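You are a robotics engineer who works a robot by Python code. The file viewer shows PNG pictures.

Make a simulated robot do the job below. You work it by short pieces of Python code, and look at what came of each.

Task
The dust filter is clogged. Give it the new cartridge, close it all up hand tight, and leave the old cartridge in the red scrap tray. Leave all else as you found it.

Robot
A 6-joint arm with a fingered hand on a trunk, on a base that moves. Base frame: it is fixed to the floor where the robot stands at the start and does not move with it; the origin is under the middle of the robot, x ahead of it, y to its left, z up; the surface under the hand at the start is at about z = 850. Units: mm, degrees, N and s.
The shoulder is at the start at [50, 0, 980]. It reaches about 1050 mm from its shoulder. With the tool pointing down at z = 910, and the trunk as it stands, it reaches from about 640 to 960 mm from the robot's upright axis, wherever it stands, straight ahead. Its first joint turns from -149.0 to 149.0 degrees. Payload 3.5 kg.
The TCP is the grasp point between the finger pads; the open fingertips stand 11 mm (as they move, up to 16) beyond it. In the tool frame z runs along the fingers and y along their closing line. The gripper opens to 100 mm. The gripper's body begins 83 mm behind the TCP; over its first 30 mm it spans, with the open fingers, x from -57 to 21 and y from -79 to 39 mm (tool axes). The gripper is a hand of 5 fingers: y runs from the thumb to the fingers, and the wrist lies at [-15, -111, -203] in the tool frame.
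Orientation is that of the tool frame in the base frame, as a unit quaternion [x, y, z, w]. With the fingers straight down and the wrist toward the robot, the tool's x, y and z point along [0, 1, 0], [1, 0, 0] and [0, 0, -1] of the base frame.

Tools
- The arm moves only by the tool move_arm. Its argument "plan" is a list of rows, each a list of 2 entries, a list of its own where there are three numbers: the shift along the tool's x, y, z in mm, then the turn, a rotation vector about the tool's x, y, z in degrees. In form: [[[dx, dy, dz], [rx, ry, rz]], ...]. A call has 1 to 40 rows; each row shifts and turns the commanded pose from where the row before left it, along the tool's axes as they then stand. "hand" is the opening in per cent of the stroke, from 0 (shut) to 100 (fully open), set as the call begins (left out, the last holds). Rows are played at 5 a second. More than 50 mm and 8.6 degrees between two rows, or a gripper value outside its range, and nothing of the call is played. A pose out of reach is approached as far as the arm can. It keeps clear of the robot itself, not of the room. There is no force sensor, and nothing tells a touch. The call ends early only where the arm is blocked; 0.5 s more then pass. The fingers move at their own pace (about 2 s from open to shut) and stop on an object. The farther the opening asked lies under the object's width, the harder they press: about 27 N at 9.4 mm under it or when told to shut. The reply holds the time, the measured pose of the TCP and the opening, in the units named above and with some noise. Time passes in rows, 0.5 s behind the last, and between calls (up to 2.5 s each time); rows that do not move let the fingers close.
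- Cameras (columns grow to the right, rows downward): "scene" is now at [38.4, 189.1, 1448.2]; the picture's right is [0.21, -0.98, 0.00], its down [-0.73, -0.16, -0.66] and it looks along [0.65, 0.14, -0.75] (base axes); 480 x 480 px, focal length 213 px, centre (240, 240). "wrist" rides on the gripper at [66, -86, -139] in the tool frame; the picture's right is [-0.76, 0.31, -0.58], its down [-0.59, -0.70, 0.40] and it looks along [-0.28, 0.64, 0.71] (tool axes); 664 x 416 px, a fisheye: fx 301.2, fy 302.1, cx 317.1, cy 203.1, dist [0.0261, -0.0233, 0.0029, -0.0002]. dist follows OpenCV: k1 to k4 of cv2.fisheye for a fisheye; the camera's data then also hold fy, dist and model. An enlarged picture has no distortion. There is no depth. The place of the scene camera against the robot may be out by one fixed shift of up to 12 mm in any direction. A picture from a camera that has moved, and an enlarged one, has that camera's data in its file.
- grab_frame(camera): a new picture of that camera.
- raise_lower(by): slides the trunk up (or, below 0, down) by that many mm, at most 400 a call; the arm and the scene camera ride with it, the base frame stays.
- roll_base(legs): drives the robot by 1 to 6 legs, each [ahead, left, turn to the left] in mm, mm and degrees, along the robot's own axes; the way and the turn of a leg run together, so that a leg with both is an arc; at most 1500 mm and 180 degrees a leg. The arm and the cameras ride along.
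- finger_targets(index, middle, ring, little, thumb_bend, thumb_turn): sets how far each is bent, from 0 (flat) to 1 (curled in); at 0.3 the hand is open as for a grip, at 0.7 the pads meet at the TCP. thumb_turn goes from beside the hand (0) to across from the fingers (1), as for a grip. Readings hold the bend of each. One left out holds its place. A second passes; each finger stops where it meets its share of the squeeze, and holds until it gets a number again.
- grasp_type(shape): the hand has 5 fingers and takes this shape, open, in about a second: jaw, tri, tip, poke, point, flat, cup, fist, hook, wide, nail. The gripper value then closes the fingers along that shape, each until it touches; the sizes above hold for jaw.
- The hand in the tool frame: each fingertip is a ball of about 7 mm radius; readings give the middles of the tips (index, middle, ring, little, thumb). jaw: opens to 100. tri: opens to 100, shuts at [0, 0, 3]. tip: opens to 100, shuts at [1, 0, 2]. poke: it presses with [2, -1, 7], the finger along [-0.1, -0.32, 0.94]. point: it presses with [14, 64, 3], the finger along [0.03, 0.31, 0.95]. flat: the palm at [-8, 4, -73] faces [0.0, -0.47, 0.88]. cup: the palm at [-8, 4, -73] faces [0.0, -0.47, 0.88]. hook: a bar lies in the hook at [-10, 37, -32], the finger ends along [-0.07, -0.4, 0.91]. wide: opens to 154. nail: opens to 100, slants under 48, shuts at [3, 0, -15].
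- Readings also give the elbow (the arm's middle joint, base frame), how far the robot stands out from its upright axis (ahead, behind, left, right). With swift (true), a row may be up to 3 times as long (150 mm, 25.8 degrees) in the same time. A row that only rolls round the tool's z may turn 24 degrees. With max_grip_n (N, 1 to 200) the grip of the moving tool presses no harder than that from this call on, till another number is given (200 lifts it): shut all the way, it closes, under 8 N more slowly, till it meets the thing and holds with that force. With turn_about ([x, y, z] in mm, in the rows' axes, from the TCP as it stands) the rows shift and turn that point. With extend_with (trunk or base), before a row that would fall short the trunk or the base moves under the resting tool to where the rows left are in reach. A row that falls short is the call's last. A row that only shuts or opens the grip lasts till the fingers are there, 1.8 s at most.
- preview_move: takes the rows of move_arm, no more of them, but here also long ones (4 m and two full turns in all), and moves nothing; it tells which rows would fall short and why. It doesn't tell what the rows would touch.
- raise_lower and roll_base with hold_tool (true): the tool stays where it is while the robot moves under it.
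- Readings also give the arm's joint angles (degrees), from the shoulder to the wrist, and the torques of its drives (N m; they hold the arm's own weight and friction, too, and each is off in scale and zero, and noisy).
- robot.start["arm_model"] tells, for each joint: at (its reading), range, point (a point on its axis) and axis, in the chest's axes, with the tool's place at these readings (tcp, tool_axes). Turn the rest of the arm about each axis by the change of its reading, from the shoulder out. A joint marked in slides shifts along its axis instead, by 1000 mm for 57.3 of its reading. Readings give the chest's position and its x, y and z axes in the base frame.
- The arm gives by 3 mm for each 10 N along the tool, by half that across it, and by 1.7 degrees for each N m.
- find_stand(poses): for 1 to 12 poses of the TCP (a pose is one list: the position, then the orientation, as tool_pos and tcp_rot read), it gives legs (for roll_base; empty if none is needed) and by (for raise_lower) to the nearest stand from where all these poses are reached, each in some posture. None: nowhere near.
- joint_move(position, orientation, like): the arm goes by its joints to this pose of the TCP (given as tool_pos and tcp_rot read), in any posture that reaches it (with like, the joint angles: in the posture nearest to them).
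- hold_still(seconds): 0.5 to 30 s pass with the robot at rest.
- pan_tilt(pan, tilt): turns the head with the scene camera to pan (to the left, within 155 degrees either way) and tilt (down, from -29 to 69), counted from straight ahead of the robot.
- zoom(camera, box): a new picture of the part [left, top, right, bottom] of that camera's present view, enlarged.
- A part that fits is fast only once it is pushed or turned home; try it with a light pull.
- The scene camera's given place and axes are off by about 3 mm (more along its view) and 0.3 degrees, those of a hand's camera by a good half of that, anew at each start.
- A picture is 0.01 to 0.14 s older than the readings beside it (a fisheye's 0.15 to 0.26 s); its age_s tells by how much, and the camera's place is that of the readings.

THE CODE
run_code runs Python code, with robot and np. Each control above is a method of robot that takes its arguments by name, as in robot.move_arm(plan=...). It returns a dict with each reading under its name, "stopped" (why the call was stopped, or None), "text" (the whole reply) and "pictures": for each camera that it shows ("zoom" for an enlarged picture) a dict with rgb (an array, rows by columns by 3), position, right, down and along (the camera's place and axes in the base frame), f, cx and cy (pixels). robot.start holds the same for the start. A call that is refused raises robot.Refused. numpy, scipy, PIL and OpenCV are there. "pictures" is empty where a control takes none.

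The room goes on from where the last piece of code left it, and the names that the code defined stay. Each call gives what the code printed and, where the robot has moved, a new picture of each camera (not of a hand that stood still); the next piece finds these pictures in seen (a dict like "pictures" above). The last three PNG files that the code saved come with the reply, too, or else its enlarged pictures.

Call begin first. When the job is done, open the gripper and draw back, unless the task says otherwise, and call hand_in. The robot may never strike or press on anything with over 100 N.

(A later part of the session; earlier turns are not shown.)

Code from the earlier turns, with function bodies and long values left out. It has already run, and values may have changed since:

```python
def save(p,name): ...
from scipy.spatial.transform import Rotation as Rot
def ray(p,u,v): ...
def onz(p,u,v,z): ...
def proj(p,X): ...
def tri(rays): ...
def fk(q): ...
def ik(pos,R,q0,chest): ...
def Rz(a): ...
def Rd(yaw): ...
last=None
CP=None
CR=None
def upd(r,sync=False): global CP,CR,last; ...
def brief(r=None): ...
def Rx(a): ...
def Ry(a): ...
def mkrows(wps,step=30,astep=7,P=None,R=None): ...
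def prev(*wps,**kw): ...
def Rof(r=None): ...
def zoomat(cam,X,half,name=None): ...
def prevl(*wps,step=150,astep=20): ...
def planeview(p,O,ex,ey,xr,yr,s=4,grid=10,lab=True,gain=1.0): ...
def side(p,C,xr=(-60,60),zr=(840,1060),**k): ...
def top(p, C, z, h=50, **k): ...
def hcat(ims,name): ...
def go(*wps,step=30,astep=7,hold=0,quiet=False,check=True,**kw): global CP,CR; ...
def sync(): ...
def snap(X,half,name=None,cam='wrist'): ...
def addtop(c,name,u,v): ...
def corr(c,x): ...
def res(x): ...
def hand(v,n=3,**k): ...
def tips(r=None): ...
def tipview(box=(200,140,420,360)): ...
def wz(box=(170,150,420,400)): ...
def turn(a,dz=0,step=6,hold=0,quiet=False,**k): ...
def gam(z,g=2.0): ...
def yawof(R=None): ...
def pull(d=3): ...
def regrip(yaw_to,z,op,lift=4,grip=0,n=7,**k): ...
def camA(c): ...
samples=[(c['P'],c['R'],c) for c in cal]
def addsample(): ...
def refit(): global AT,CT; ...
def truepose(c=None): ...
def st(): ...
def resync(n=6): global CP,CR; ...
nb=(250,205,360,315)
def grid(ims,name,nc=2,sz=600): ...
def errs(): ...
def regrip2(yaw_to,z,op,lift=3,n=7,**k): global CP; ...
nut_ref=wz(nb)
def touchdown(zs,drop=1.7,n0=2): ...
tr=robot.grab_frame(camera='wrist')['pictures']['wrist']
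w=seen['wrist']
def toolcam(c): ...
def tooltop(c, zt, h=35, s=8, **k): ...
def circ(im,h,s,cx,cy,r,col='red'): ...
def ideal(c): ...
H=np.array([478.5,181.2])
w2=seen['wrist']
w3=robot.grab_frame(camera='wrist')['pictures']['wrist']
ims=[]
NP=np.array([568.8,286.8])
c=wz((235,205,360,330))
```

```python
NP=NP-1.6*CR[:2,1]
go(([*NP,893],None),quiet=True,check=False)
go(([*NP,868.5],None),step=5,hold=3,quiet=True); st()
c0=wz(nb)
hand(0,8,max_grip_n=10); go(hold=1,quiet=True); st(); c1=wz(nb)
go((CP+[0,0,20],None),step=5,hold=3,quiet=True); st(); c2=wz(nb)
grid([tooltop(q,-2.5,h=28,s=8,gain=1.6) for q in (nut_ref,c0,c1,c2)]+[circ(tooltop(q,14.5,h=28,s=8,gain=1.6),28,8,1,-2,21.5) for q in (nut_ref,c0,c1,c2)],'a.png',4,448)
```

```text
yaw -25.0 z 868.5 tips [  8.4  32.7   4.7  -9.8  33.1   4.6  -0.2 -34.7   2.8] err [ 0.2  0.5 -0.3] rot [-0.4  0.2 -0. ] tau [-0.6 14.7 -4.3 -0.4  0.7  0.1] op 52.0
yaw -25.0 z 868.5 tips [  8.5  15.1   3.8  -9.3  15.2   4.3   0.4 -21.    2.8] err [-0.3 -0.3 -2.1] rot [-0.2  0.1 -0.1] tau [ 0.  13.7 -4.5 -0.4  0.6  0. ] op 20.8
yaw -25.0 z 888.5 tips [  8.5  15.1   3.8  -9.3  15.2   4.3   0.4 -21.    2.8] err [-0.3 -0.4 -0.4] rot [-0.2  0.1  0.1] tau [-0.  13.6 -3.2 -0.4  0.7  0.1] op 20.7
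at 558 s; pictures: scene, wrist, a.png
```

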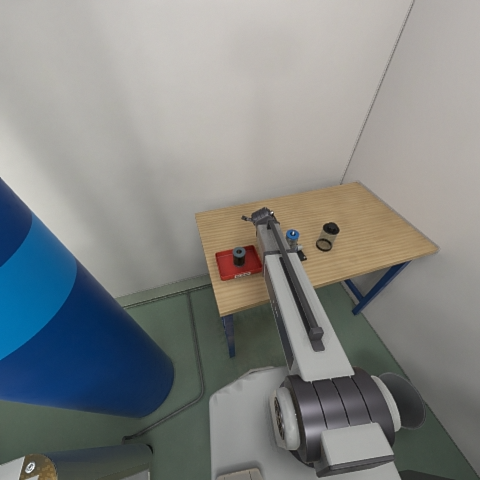

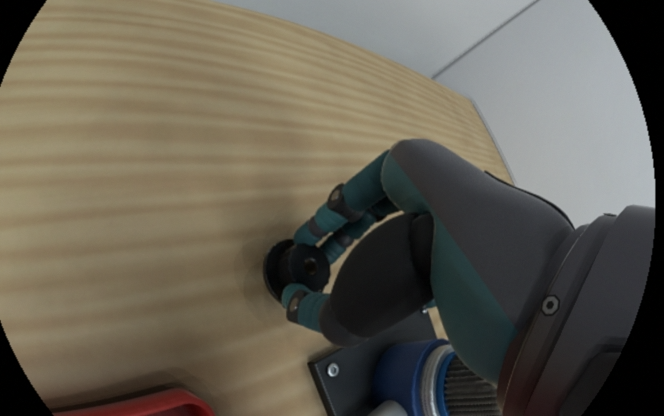

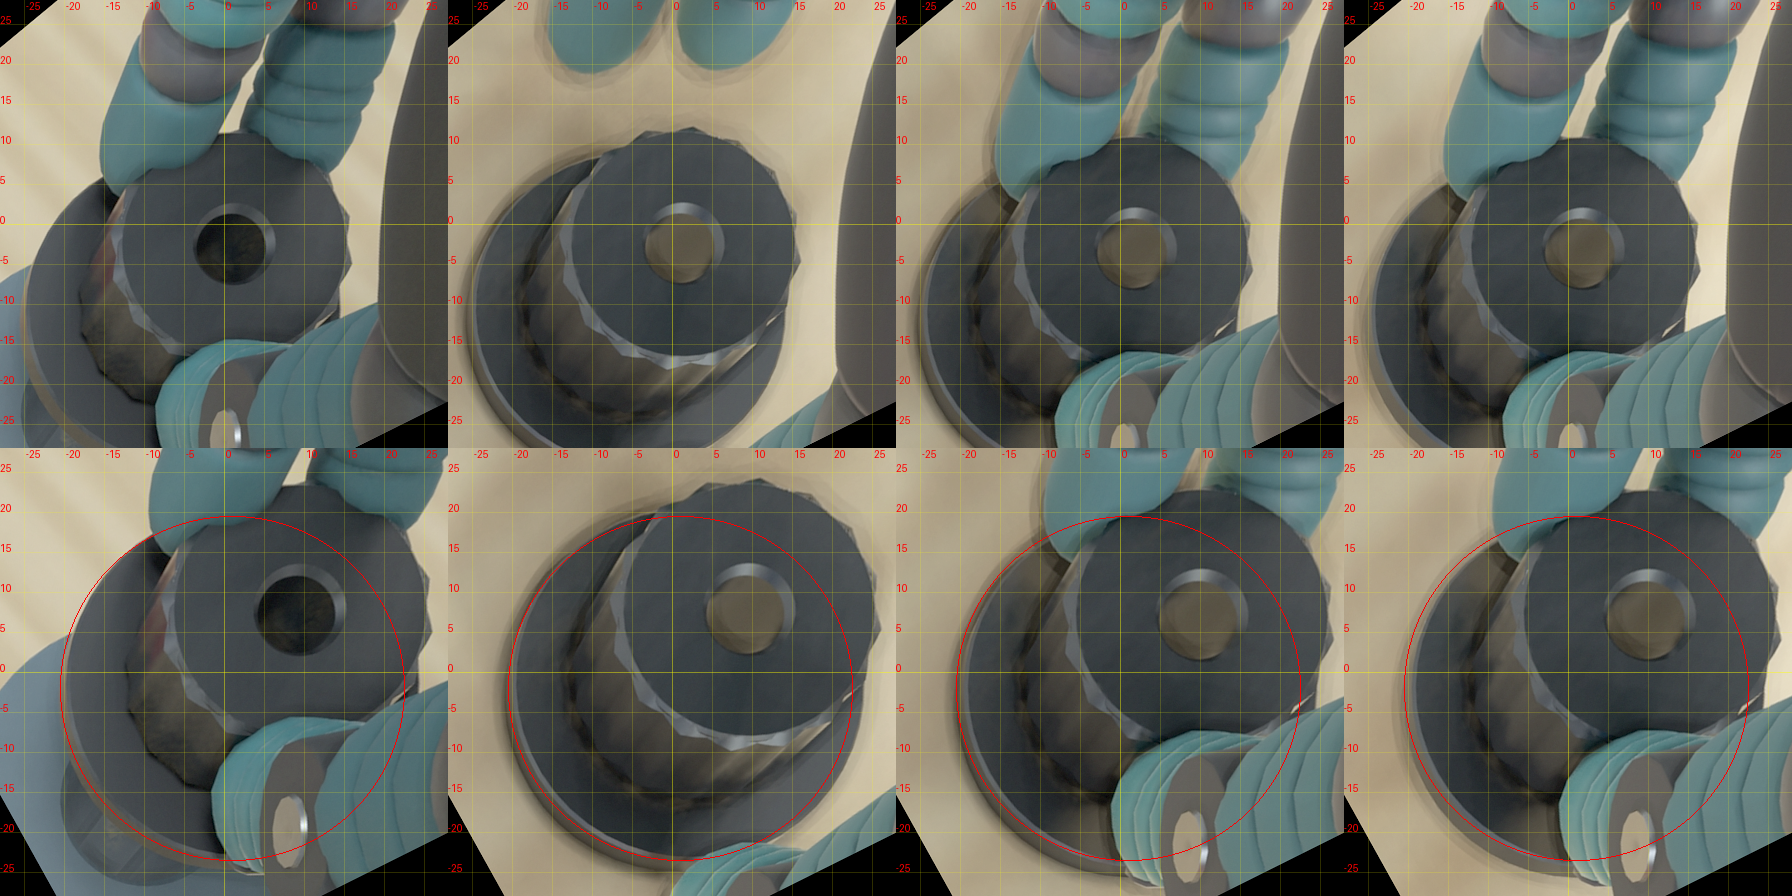

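```python
go(([*NP,1085],None),step=20,quiet=True)
go(([*H,1085],Rd(55)),step=15,astep=6,quiet=True)
E=[]
for z in (1080,1076,1072):
    go(([*H,z],None),hold=2,quiet=True); st()
c=wz((225,215,345,335))
im1=tooltop(c,1072-1008,h=15,s=16,gain=1.3)
im2=tooltop(c,1072-992,h=35,s=7,gain=1.3); circ(im2,35,7,0,-2.3,28)
im3=tooltop(c,-2.5,h=20,s=12,gain=1.6)
hcat([im1,im2,im3],'a.png')
```

```text
yaw 55.0 z 1080.0 tips [  8.5  15.1   3.8  -9.   14.1   2.9   0.  -22.4   3. ] err [-0.6 -0.2 -0.7] rot [0.1 0.2 0.2] tau [-0.4 13.4  3.8  1.   0.3  0.2] op 21.1
yaw 55.0 z 1076.0 tips [  8.5  15.1   3.8  -9.   14.1   2.9   0.  -22.4   3. ] err [ 0.3 -0.9 -1.5] rot [0.  0.3 0.2] tau [-0.  13.2  3.2  1.   0.4  0. ] op 21.1
yaw 55.0 z 1072.0 tips [  8.5  15.1   3.8  -9.   14.1   2.9   0.  -22.4   3. ] err [ 0.5 -0.4 -0.8] rot [0.2 0.3 0.3] tau [-0.2 13.6  2.7  1.1  0.3  0.1] op 21.1
at 566 s; pictures: scene, wrist, a.png
```

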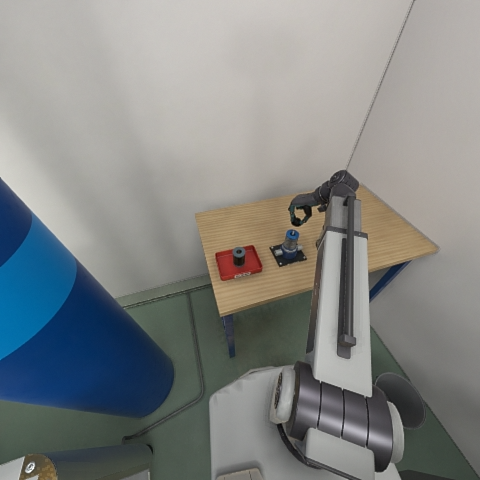

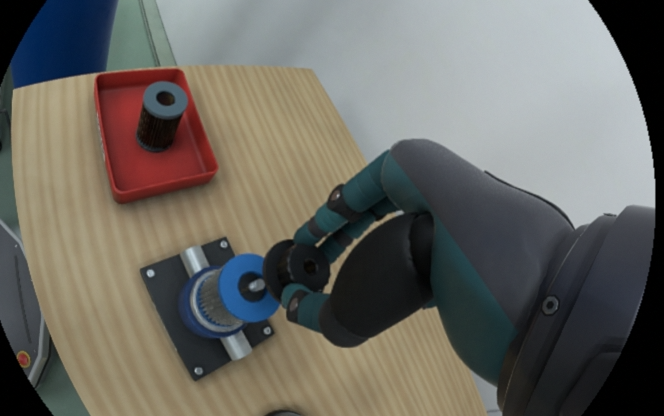

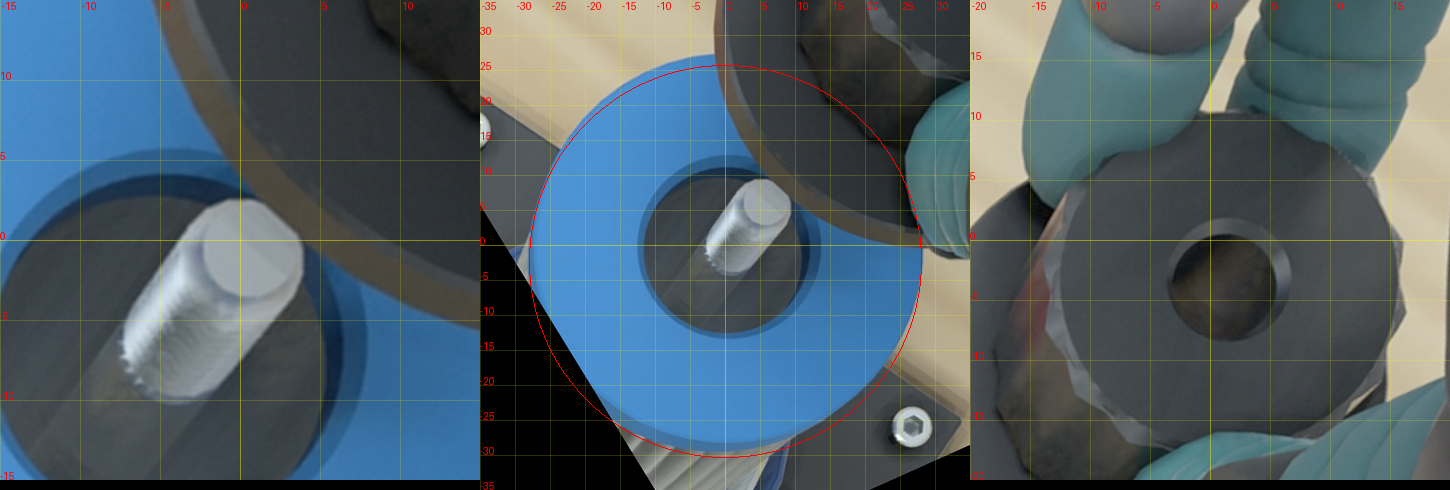

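```python
Hn=H+0.7*CR[:2,0]+1.5*CR[:2,1]
go(([*Hn,1034],None),step=8,hold=2,quiet=True); st()
sa=zoomat('scene',[*H,1010],12)
ok=touchdown([1030,1028,1026,1024.5,1023,1021.5,1020,1018.5,1017,1015.5,1014,1012.5,1011],drop=1.6)
c=wz(nb)
grid([gam(sa,1.4),gam(zoomat('scene',[*H,1010],12),1.4),gam(c,1.6)],'a.png',3,550)
```

```text
yaw 55.0 z 1034.0 tips [  9.   14.    4.1  -9.   14.1   2.9  -1.5 -22.3   3.1] err [-0.1  0.2 -1.2] rot [0.1 0.3 0.1] tau [ 0.  12.9  1.7  1.1  0.3  0.1] op 20.9
yaw 55.0 z 1030.0 tips [  9.   14.    4.1  -9.   14.1   2.9  -1.5 -22.3   3.1] err [ 0.1 -0.5 -1.6] rot [0.  0.2 0.1] tau [-0.5 13.2  1.8  1.1  0.4  0.1] op 20.9
yaw 55.0 z 1028.0 tips [  9.   14.    4.1  -9.   14.1   2.9  -1.5 -22.3   3.1] err [ 1.5 -0.3  1.2] rot [0.  0.3 0.2] tau [-1.  12.9  2.   1.1  0.4  0.1] op 20.9
yaw 55.0 z 1026.0 tips [  9.   14.    4.1  -9.   14.1   2.9  -1.5 -22.3   3.1] err [ 0.8 -0.9 -1.6] rot [0.  0.2 0.2] tau [-0.2 14.   1.7  1.1  0.2  0.1] op 20.9
yaw 55.0 z 1024.5 tips [  7.9  13.9   4.5  -9.   14.1   2.9  -1.5 -22.3   3.1] err [ 0.2 -0.6 -1.3] rot [0.1 0.3 0.2] tau [-0.3 13.2  1.1  1.1  0.2  0.1] op 18.6
yaw 55.0 z 1023.0 tips [  7.9  13.9   4.5  -9.   14.1   2.9  -1.5 -22.3   3.1] err [ 0.5 -1.1 -2.3] rot [0.2 0.3 0.2] tau [-0.  12.8  1.1  1.1  0.4 -0. ] op 18.5
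yaw 55.0 z 1021.5 tips [  7.9  13.9   4.5  -9.   14.1   2.9  -1.5 -22.3   3.1] err [ 0.9 -1.5  0.3] rot [0.1 0.4 0.2] tau [-0.5 12.6  1.4  0.8  0.2  0.1] op 18.5
yaw 55.0 z 1020.0 tips [  7.9  13.9   4.5  -9.   14.1   2.9  -1.5 -22.3   3.1] err [ 0.5  0.8 -1.2] rot [0.1 0.2 0.2] tau [ 0.4 12.8  0.9  0.8  0.4  0. ] op 18.6
yaw 55.0 z 1018.5 tips [  7.9  13.9   4.5  -8.7  13.5   3.7  -1.5 -22.3   3.1] err [ 1.7 -0.5 -1.1] rot [0.1 0.3 0.2] tau [ 0.1 12.6  0.7  0.9  0.4  0. ] op 18.3
yaw 55.0 z 1017.0 tips [  7.9  13.9   4.5  -8.7  13.5   3.7   0.5 -22.1   3.4] err [ 0.4 -1.2 -0.7] rot [0.2 0.3 0.1] tau [ 0.4 12.6  1.4  0.8  0.4  0.1] op 18.3
yaw 55.0 z 1015.5 tips [  7.9  13.9   4.5  -8.6  14.6   3.7   0.5 -22.1   3.4] err [ 1.7  0.4 -1.6] rot [0.1 0.2 0.1] tau [-0.6 13.4  1.3  0.9  0.3  0.1] op 18.4
yaw 55.0 z 1014.0 tips [  7.9  13.9   4.5  -8.6  14.6   3.7   0.5 -22.1   3.4] err [ 1.2 -0.4  0.3] rot [0.2 0.2 0.2] tau [ 1.4 12.9  0.6  0.3  0.2  0. ] op 18.4
yaw 55.0 z 1012.5 tips [  7.6  15.    4.   -8.6  14.6   3.7   1.  -20.5   3.3] err [ 1.3 -0.6  0.9] rot [0.1 0.3 0.2] tau [ 1.6 12.   0.3 -0.1  0.2 -0. ] op 18.4
yaw 55.0 z 1011.0 tips [  7.6  15.    4.   -8.6  14.6   3.7   1.  -20.5   3.3] err [ 1.4 -0.5  2.2] rot [0.1 0.2 0.2] tau [ 1.7 11.6  0.8 -0.1  0.5 -0.1] op 18.4
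at 575 s; pictures: scene, wrist, a.png
```

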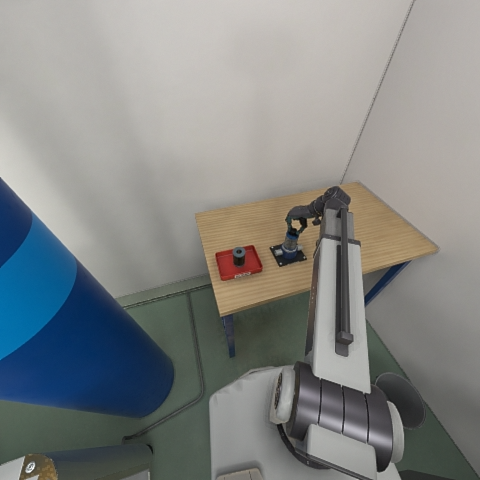

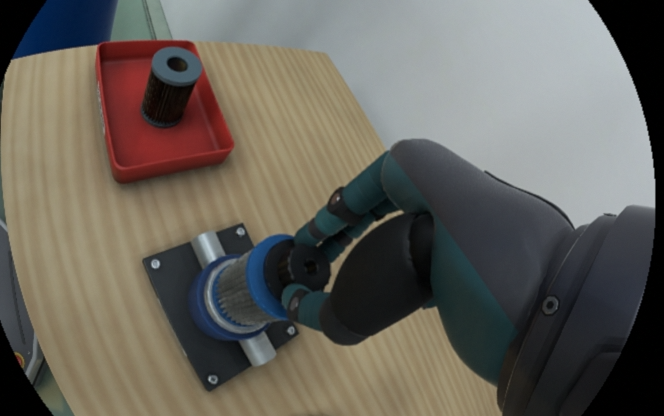

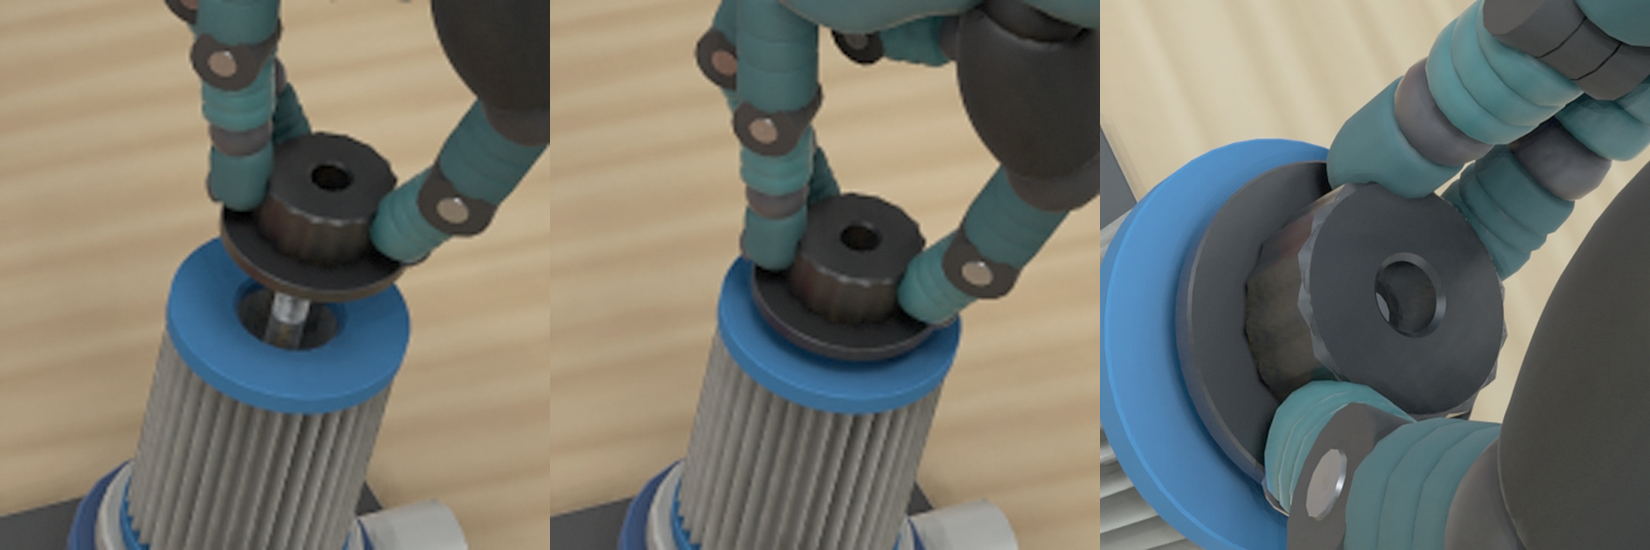

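```python
def turnabout(a,C,dz=0,step=5,hold=0,shrink=1.0,**k):
    n=int(np.ceil(abs(a)/step)); P=CP.copy(); R=CR.copy(); C3=np.array([C[0],C[1],P[2]])
    return go(*[(C3+(1+(shrink-1)*i/n)*(Rz(a*i/n)@(P-C3))+[0,0,dz*i/n],Rz(a*i/n)@R) for i in range(1,n+1)],astep=8.5,hold=hold,quiet=True,check=False,**k)
ims=[]
for i in range(4):
    turnabout(-165/4,H,dz=-0.15,step=4,hold=1,shrink=0.8); st()
    if i%2: ims.append(gam(wz(nb),1.6))
P=CP.copy()
go((P+[0,0,6],None),step=1.5,hold=2,quiet=True,check=False); st(); ims.append(gam(wz(nb),1.6))
go((P+[0,0,2],None),step=1.5,hold=1,quiet=True,check=False); st()
grid(ims,'a.png',3,550)
```

```text
yaw 13.8 z 1010.9 tips [  8.9  15.3   3.7  -8.6  14.6   3.7   1.  -20.5   3.3] err [ 1.1 -0.4  0.7] rot [ 0.2 -0.1  0.4] tau [-0.5  9.6  0.6  0.2  0.5  0.1] op 19.6
yaw -27.5 z 1010.7 tips [  8.9  15.3   3.7  -8.6  14.6   3.7   1.  -20.5   3.3] err [ 0.2 -1.   0.6] rot [-0.1 -0.1  0.2] tau [ 0.8  9.8  0.6 -0.7  0.2  0.1] op 20.5
yaw -68.7 z 1010.6 tips [  8.9  15.3   3.7 -10.1  14.6   4.4   1.  -20.5   3.3] err [ 0.8 -1.2 -0.5] rot [-0.   0.3 -0.2] tau [-0.8 11.9 -0.2 -0.3  0.2  0.2] op 20.5
yaw -110.0 z 1010.4 tips [  9.1  13.6   4.1  -7.5  14.7   3.5  -0.7 -21.4   3.4] err [-0.  -1.3 -0.3] rot [0.  0.2 0.1] tau [-1.7 12.9  1.8 -0.2 -0.1  0.1] op 18.9
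yaw -110.0 z 1016.4 tips [  9.3  15.2   3.8  -9.2  14.4   4.7  -0.3 -21.6   2.7] err [-0.9 -1.1 -4.5] rot [0.1 0.3 0.1] tau [-0.2 19.1  3.2 -2.3  0.1  0.3] op 18.4
yaw -110.0 z 1012.4 tips [  8.2  14.5   4.7  -9.8  14.2   2.7   0.6 -22.2   3.1] err [-0.  -1.7 -0.7] rot [-0.1  0.3  0.1] tau [-0.7 15.7  2.8 -1.2  0.3  0.3] op 19.2
at 588 s; pictures: scene, wrist, a.png
```

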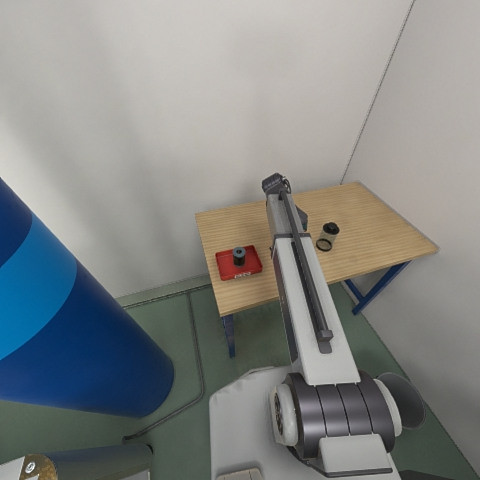

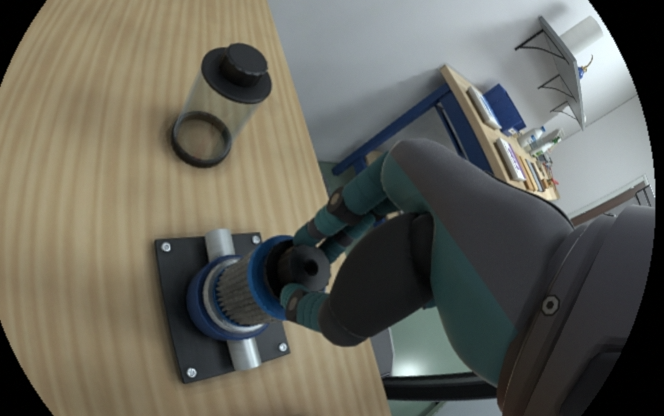

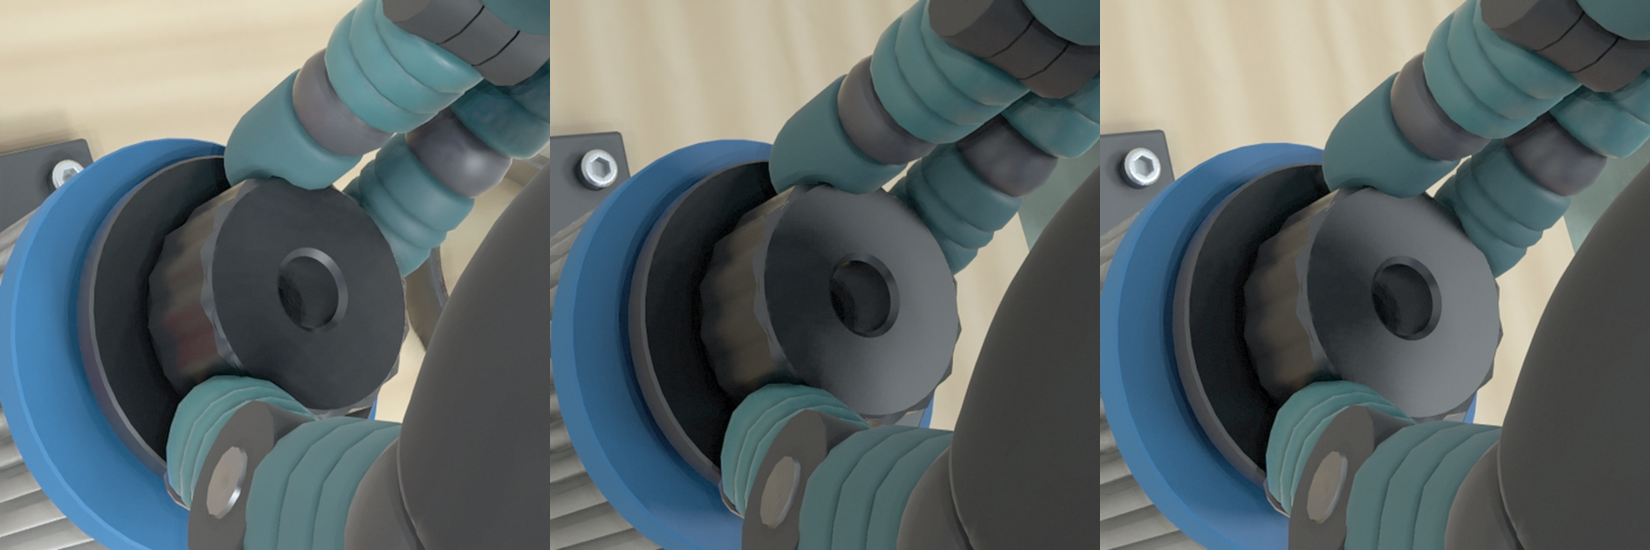

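```python
tot=165; zn=1012.6; ims=[];ims2=[]
H=np.array([478.6,180.9])
for k in range(5):
    regrip2(58,zn,48,max_grip_n=12)
    turn(-85,dz=-0.4,step=5,hold=1,quiet=True); st()
    turn(-85,dz=-0.4,step=5,hold=2,quiet=True); st()
    tot+=170; zn-=0.6; print('tot',tot)
    ims.append(gam(wz(nb),1.7))
grid(ims,'a.png',3,500)
```

```text
drift [-0.2 -1.3  0.5]
yaw 58.0 z 1012.6 tips [ 10.3  18.5   3.9  -8.7  17.1   3.9  -1.  -19.    3. ] err [ 0.7 -1.  -1.5] rot [-0.   0.3  0.1] tau [ 0.8 12.6 -0.5  0.7 -0.3  0. ] op 20.8
yaw -27.0 z 1012.2 tips [  9.8  16.2   3.8  -8.8  15.6   3.5  -0.6 -20.    2.9] err [-1.5 -1.4 -1.3] rot [-0.2  0.1 -0.1] tau [ 1.2 12.3  1.9 -1.1  1.1  0.1] op 19.5
yaw -112.0 z 1011.8 tips [  7.9  15.5   3.4  -8.8  15.6   3.5  -0.6 -20.    2.9] err [ 0.5  0.1 -0.8] rot [ 0.1  0.2 -0.1] tau [ 0.6 15.2  2.2 -1.2  0.3  0.2] op 19.1
tot 335
drift [-0.4 -1.5  0.2]
yaw 58.0 z 1012.0 tips [  8.3  31.4   5.5  -8.8  16.9   3.8   0.8 -17.    1.7] err [-0.7 -1.8 -0.2] rot [ 0.3  0.  -0.1] tau [-1.6 13.7  0.7  1.8  0.4  0.2] op 32.4
yaw -27.0 z 1011.6 tips [  8.3  31.4   5.5  -8.5  17.5   4.5  -1.5 -19.4   3.2] err [-1.8 -1.7  0.5] rot [ 0.3  0.4 -0.3] tau [ 0.1 13.5  4.8 -0.7  2.1  0.3] op 31.6
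yaw -112.0 z 1011.2 tips [  8.3  31.4   5.5  -9.1  17.2   4.2  -0.3 -17.9   2.4] err [ 0.8  0.8 -0.6] rot [-0.1  0.2  0. ] tau [ 3.7 15.   1.8 -2.3  0.3  0.3] op 31.7
tot 505
drift [ 0.8 -1.1  1. ]
yaw 58.0 z 1011.4 tips [  9.2  18.9   3.5  -8.7  18.3   3.9  -0.6 -17.7   2.8] err [-0.5 -3.2 -0.4] rot [ 0.2  0.4 -0.2] tau [-0.5 12.8 -0.3  1.1 -0.1  0.1] op 23.0
yaw -27.0 z 1011.0 tips [  9.7  18.1   4.3  -9.8  16.7   2.8  -0.4 -19.1   2.4] err [-0.3 -0.6 -0. ] rot [ 0.3  0.2 -0.1] tau [ 0.7 13.7  4.  -0.9  2.2  0.2] op 22.6
yaw -112.0 z 1010.6 tips [  9.1  17.1   3.3  -9.8  16.7   2.8   0.2 -18.7   1.6] err [0.1 1.1 1.5] rot [-0.1  0.1  0.3] tau [ 2.8 14.4  2.2 -2.   0.2  0.3] op 23.1
tot 675
drift [ 0.  -0.7  0.4]
yaw 58.0 z 1010.8 tips [  8.8  19.3   3.8  -8.6  18.2   3.4   0.5 -17.3   3.1] err [ 1.3 -2.  -1.7] rot [ 0.2  0.3 -0.2] tau [-0.9 13.6 -0.   1.4  0.2  0.1] op 23.5
yaw -27.0 z 1010.4 tips [ 10.   18.    3.3  -9.6  17.    3.3   1.3 -17.6   3.2] err [-1.1 -1.6  0.4] rot [ 0.2  0.1 -0.4] tau [ 0.8 12.3  2.6 -1.   1.4  0.3] op 23.3
yaw -112.0 z 1010.0 tips [  8.9  16.6   3.7  -8.5  15.5   3.   -0.3 -20.3   3.4] err [-0.4 -0.1  1.1] rot [-0.3  0.1 -0.1] tau [ 3.  14.8  2.4 -2.2  0.2  0.3] op 21.9
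tot 845
drift [ 0.4 -1.2  0.8]
yaw 58.0 z 1010.2 tips [  8.7  18.7   2.7  -8.7  17.4   3.5   0.1 -18.7   2. ] err [ 1.8 -0.5 -0.1] rot [ 0.3  0.  -0.3] tau [-0.1 13.2 -0.9  1.1 -0.2  0.1] op 24.5
yaw -27.0 z 1009.8 tips [  9.3  17.9   3.6  -9.4  15.9   3.4   0.  -18.9   3.3] err [-1.1 -0.5 -0.7] rot [ 0.1  0.1 -0.2] tau [ 1.1 12.5  2.2 -0.8  1.3  0.1] op 22.6
yaw -112.0 z 1009.4 tips [  9.4  16.8   3.3  -9.4  15.9   3.4  -1.  -20.1   3.8] err [ 0.8 -1.   0.3] rot [-0.2  0.3 -0.4] tau [ 2.5 14.3  1.6 -2.  -0.   0.3] op 23.1
tot 1015
at 689 s; pictures: scene, wrist, a.png
```

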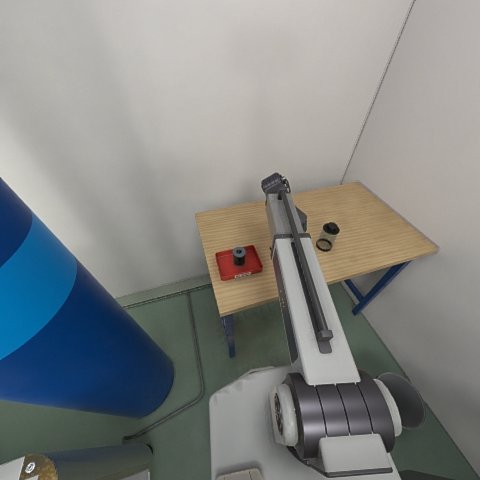

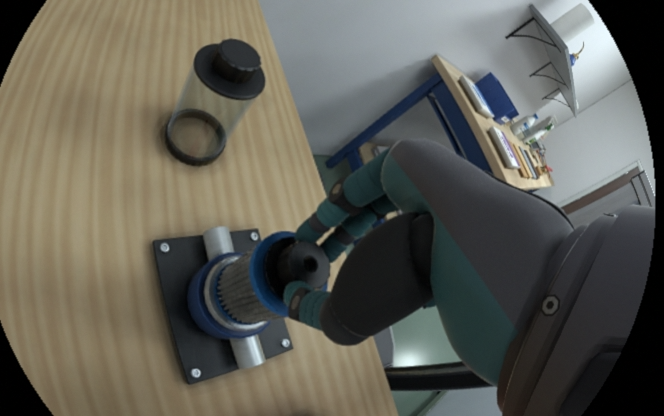

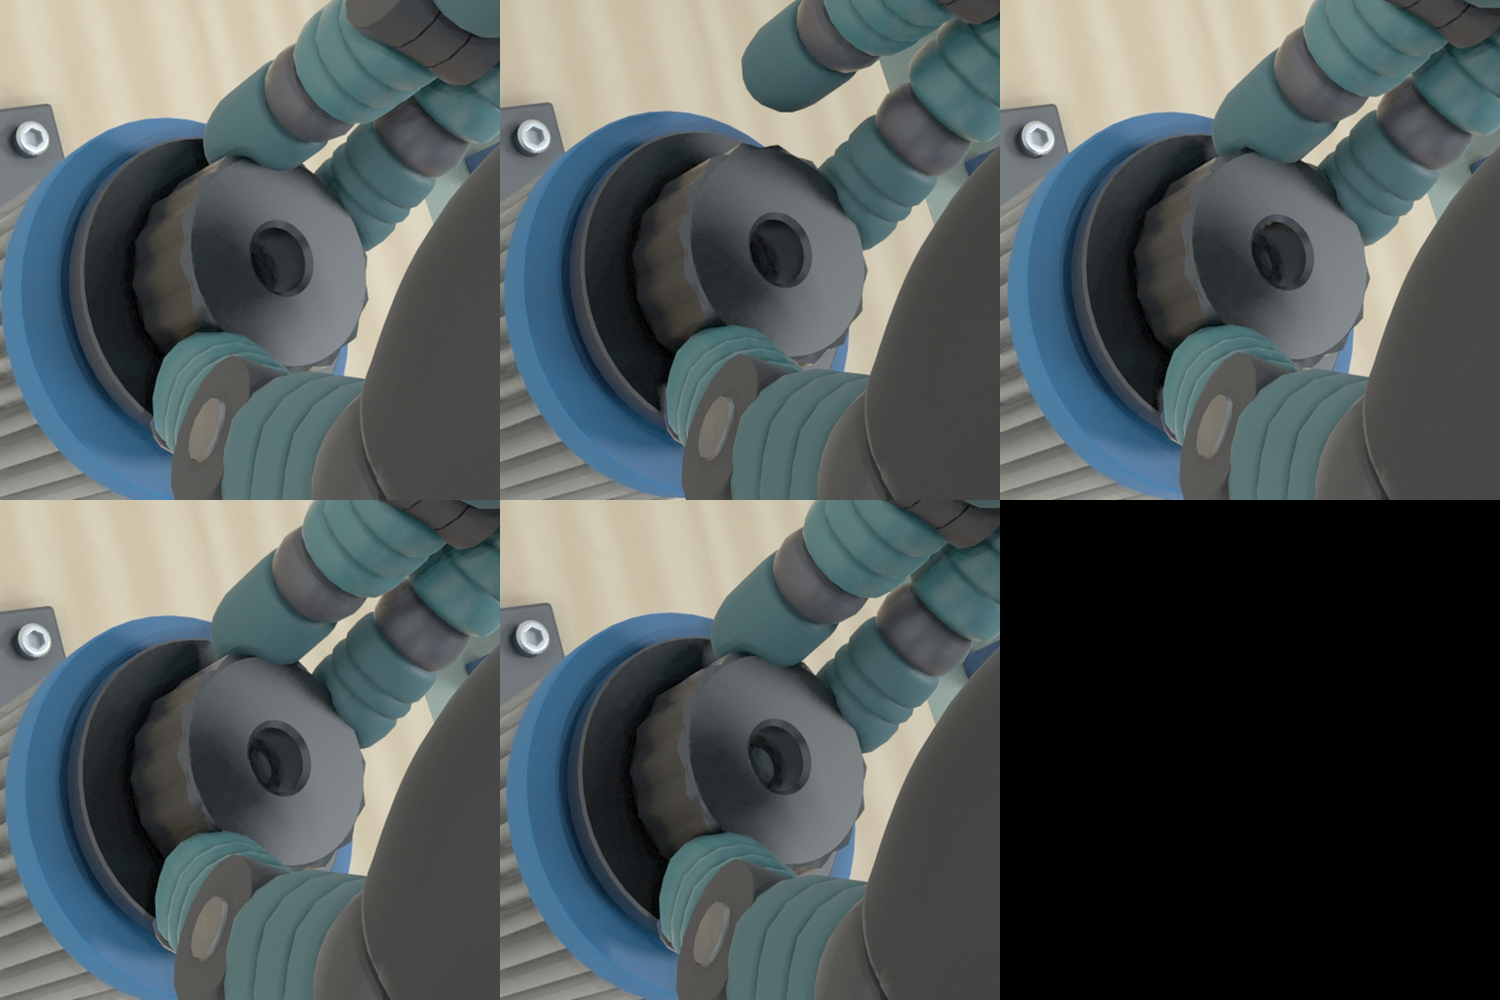

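```python
H=np.array([478.5,182.1])
ims=[]
for k in range(2):
    regrip2(58,zn,48,max_grip_n=12)
    for i in range(4):
        turn(-42.5,dz=-0.2,step=5,hold=2,quiet=True); st()
        ims.append(tooltop(wz(nb),-2.5,h=22,s=10,gain=1.9))
    tot+=170; zn-=0.6; print('tot',tot)
grid(ims,'a.png',4,440)
```

```text
drift [ 0.9 -0.8  1.5]
yaw 58.0 z 1009.6 tips [  9.   15.8   3.8  -8.4  18.2   2.7   0.1 -18.8   1.8] err [ 0.4 -1.8 -0.8] rot [ 0.3  0.3 -0.5] tau [ 0.5 13.9  1.   1.1  0.4  0.1] op 22.8
yaw 15.5 z 1009.4 tips [  9.   15.8   3.8  -7.7  18.2   3.8   0.1 -18.8   1.8] err [ 0.1 -1.1 -1.1] rot [-0.1  0.2 -0.4] tau [ 0.7 12.6  1.9 -0.1  1.4  0.1] op 21.8
yaw -27.0 z 1009.2 tips [  9.   15.8   3.8  -8.3  17.3   4.6   0.1 -18.8   1.8] err [-0.  -1.8 -0.9] rot [ 0.3  0.3 -0.3] tau [ 0.4 12.3  1.8 -0.8  1.1  0. ] op 22.1
yaw -69.5 z 1009.0 tips [  9.   15.8   3.8  -8.3  17.3   4.6   0.1 -18.8   1.8] err [ 0.6 -1.9  0. ] rot [-0.2  0.3 -0.3] tau [ 1.  13.1 -1.  -1.2 -0.1  0. ] op 22.0
yaw -112.0 z 1008.8 tips [  9.   15.8   3.8  -8.3  17.3   4.6   0.1 -18.8   1.8] err [ 1.  -1.3 -0.5] rot [-0.1  0.3 -0. ] tau [ 1.4 13.8 -1.  -1.2 -0.7  0.1] op 22.0
tot 1185
drift [ 0.4 -1.4  0.4]
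yaw 58.0 z 1009.0 tips [  9.1  16.5   4.   -7.9  17.    3.2   0.7 -19.5   2.9] err [ 0.5 -0.6 -0.8] rot [ 0.1  0.1 -0.3] tau [ 0.3 13.6  0.5  0.9  0.3 -0. ] op 21.2
yaw 15.5 z 1008.8 tips [  9.1  16.5   4.   -9.3  17.2   3.9  -1.4 -18.5   3. ] err [ 0.5 -1.4 -0.4] rot [-0.2  0.  -0.1] tau [ 0.2 12.  -0.9  0.3  0.4  0. ] op 20.6
yaw -27.0 z 1008.6 tips [  9.1  16.5   4.   -9.   15.6   3.5  -0.5 -20.3   3.6] err [ 0.5 -1.3 -0.1] rot [-0.1  0.4 -0.6] tau [ 0.9 11.5 -1.1 -0.9  0.1 -0. ] op 19.8
yaw -69.5 z 1008.4 tips [  9.1  16.5   4.   -9.   15.6   3.5  -0.5 -20.3   3.6] err [ 0.7 -2.1 -0.3] rot [ 0.1  0.1 -0.3] tau [-1.4 13.1  0.8 -0.4  0.4  0. ] op 19.8
yaw -112.0 z 1008.2 tips [ 10.1  15.3   3.8  -9.   15.6   3.5  -0.3 -19.8   2.7] err [ 1.2 -1.8  0.4] rot [-0.3  0.2 -0.4] tau [-1.5 14.7  1.4 -0.3 -0.1  0.1] op 18.1
tot 1355
at 732 s; pictures: scene, wrist, a.png
```

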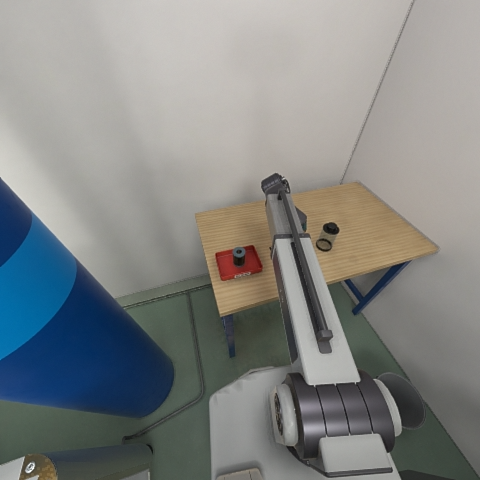

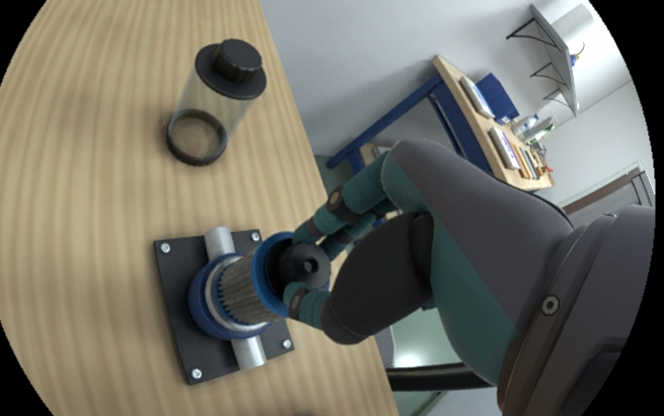

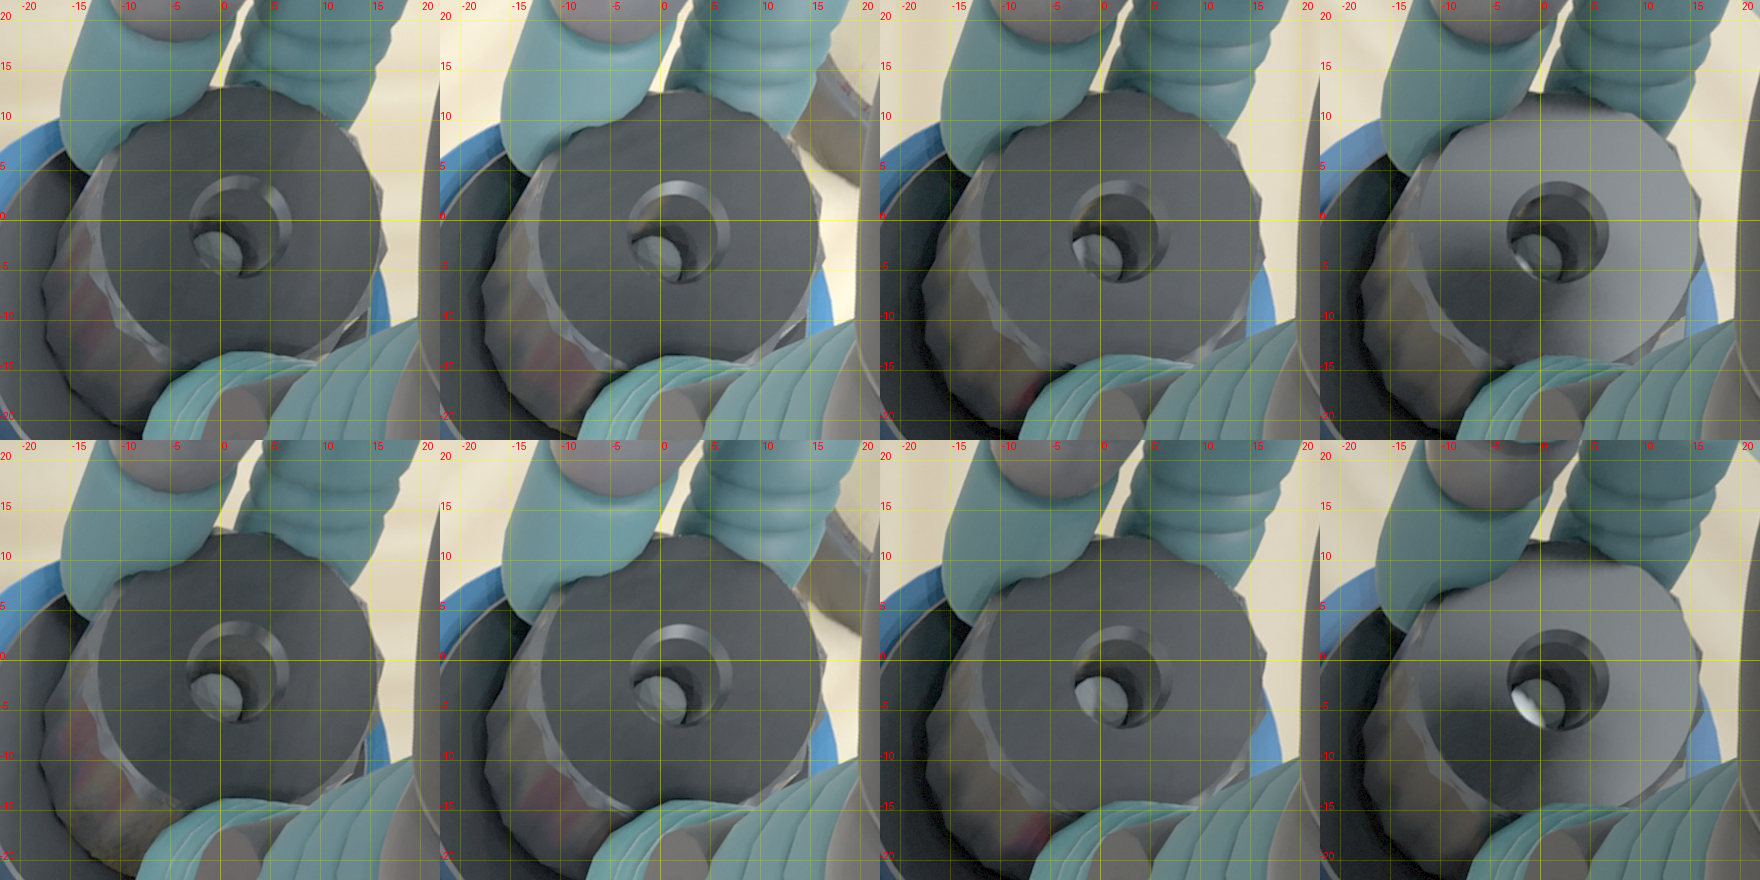

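```python
def st2():
    P,R=truepose(); t=np.array(last['fingertips']); T=last['joint torques']
    print('yaw %.0f'%yawof(),'tw %.1f'%(t[4,0]-(t[0,0]+t[1,0])/2),'rz %.2f %.2f'%(Rot.from_matrix(R@CR.T).as_rotvec(degrees=True)[2],Rot.from_matrix(Rof()@CR.T).as_rotvec(degrees=True)[2]),'T',[T[i] for i in (0,1,3,4,5,6)],'err',P-CP,'op',last['opening'])
regrip2(58,1008.6,48,max_grip_n=15)
ims=[]
for i in range(15):
    turn(-10,dz=-0.03,step=3.5,hold=2,quiet=True); st2(); tot+=10
    ims.append(tooltop(wz(nb),-2.5,h=20,s=9,gain=1.9))
    if abs(last['joint torques'][6])>0.33: break
grid(ims,'a.png',5,360); print(tot)
```

```text
drift [ 0.  -1.5  0.2]
yaw 58.0 z 1008.6 tips [  9.9  16.3   3.9  -9.3  15.9   3.6   0.  -19.    3.4] err [ 1.7 -0.5  0.8] rot [ 0.2 -0.  -0.6] tau [ 1.8 13.1 -0.6  0.3 -0.   0.1] op 18.3
yaw 48 tw -0.3 rz -0.38 -0.31 T [1.29, 12.79, 0.17, 0.21, 0.09, 0.11] err [ 1.  -1.4 -0.3] op 18.3
yaw 38 tw -1.6 rz -0.04 0.05 T [0.69, 12.51, -1.04, 0.44, 0.2, 0.12] err [ 1.5 -1.4  0.3] op 17.9
yaw 28 tw 0.1 rz -0.21 -0.10 T [0.02, 12.4, -1.4, 0.5, 0.28, 0.15] err [ 1.4 -0.5 -0.4] op 17.4
yaw 18 tw 1.9 rz -0.05 -0.02 T [-0.83, 11.45, -2.12, 0.56, 0.18, 0.1] err [ 0.8 -0.9 -1. ] op 17.6
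yaw 8 tw 0.7 rz -0.26 -0.30 T [0.33, 11.24, -0.82, 0.17, 0.47, 0.11] err [ 0.6 -1.2  0.8] op 17.3
yaw -2 tw -1.3 rz -0.05 -0.11 T [0.01, 11.26, -1.5, 0.06, 0.36, 0.05] err [ 0.1 -2.3  1.3] op 17.2
yaw -12 tw -1.3 rz -0.02 -0.09 T [-0.1, 11.4, -1.08, -0.09, 0.21, 0.09] err [ 2.  -0.2  0.5] op 17.2
yaw -22 tw 1.7 rz -0.14 -0.02 T [-1.01, 11.87, 0.37, 0.32, 0.76, 0.12] err [ 0.4 -0.5  1.1] op 18.7
yaw -32 tw 1.7 rz -0.08 -0.10 T [-0.77, 11.71, -1.47, -0.12, 0.12, 0.0] err [ 1.2 -0.6  0.1] op 18.4
yaw -42 tw -0.6 rz -0.27 -0.46 T [-1.0, 12.15, -1.48, -0.32, -0.2, -0.01] err [ 0.8 -1.9 -0.1] op 18.9
yaw -52 tw -0.6 rz -0.12 -0.08 T [-0.91, 12.08, -1.51, -0.32, -0.37, -0.04] err [ 0.6 -0.4  0.3] op 18.9
yaw -62 tw -0.6 rz -0.11 -0.23 T [-0.89, 11.93, -1.74, -0.61, -0.75, -0.04] err [ 1.7 -2.   0.4] op 19.3
yaw -72 tw -0.5 rz -0.15 -0.17 T [-0.83, 12.57, -1.12, -0.26, -0.35, 0.01] err [ 0.9 -1.1 -0.7] op 18.0
yaw -82 tw -0.5 rz -0.07 -0.09 T [-1.49, 12.72, -0.98, -0.47, -0.81, -0.02] err [ 1.2 -2.2  0.2] op 18.0
yaw -92 tw -1.1 rz -0.34 -0.18 T [-0.94, 13.32, 0.73, -0.44, -0.1, 0.0] err [-0.3 -1.8  0.5] op 17.9
1505
at 760 s; pictures: scene, wrist, a.png
```

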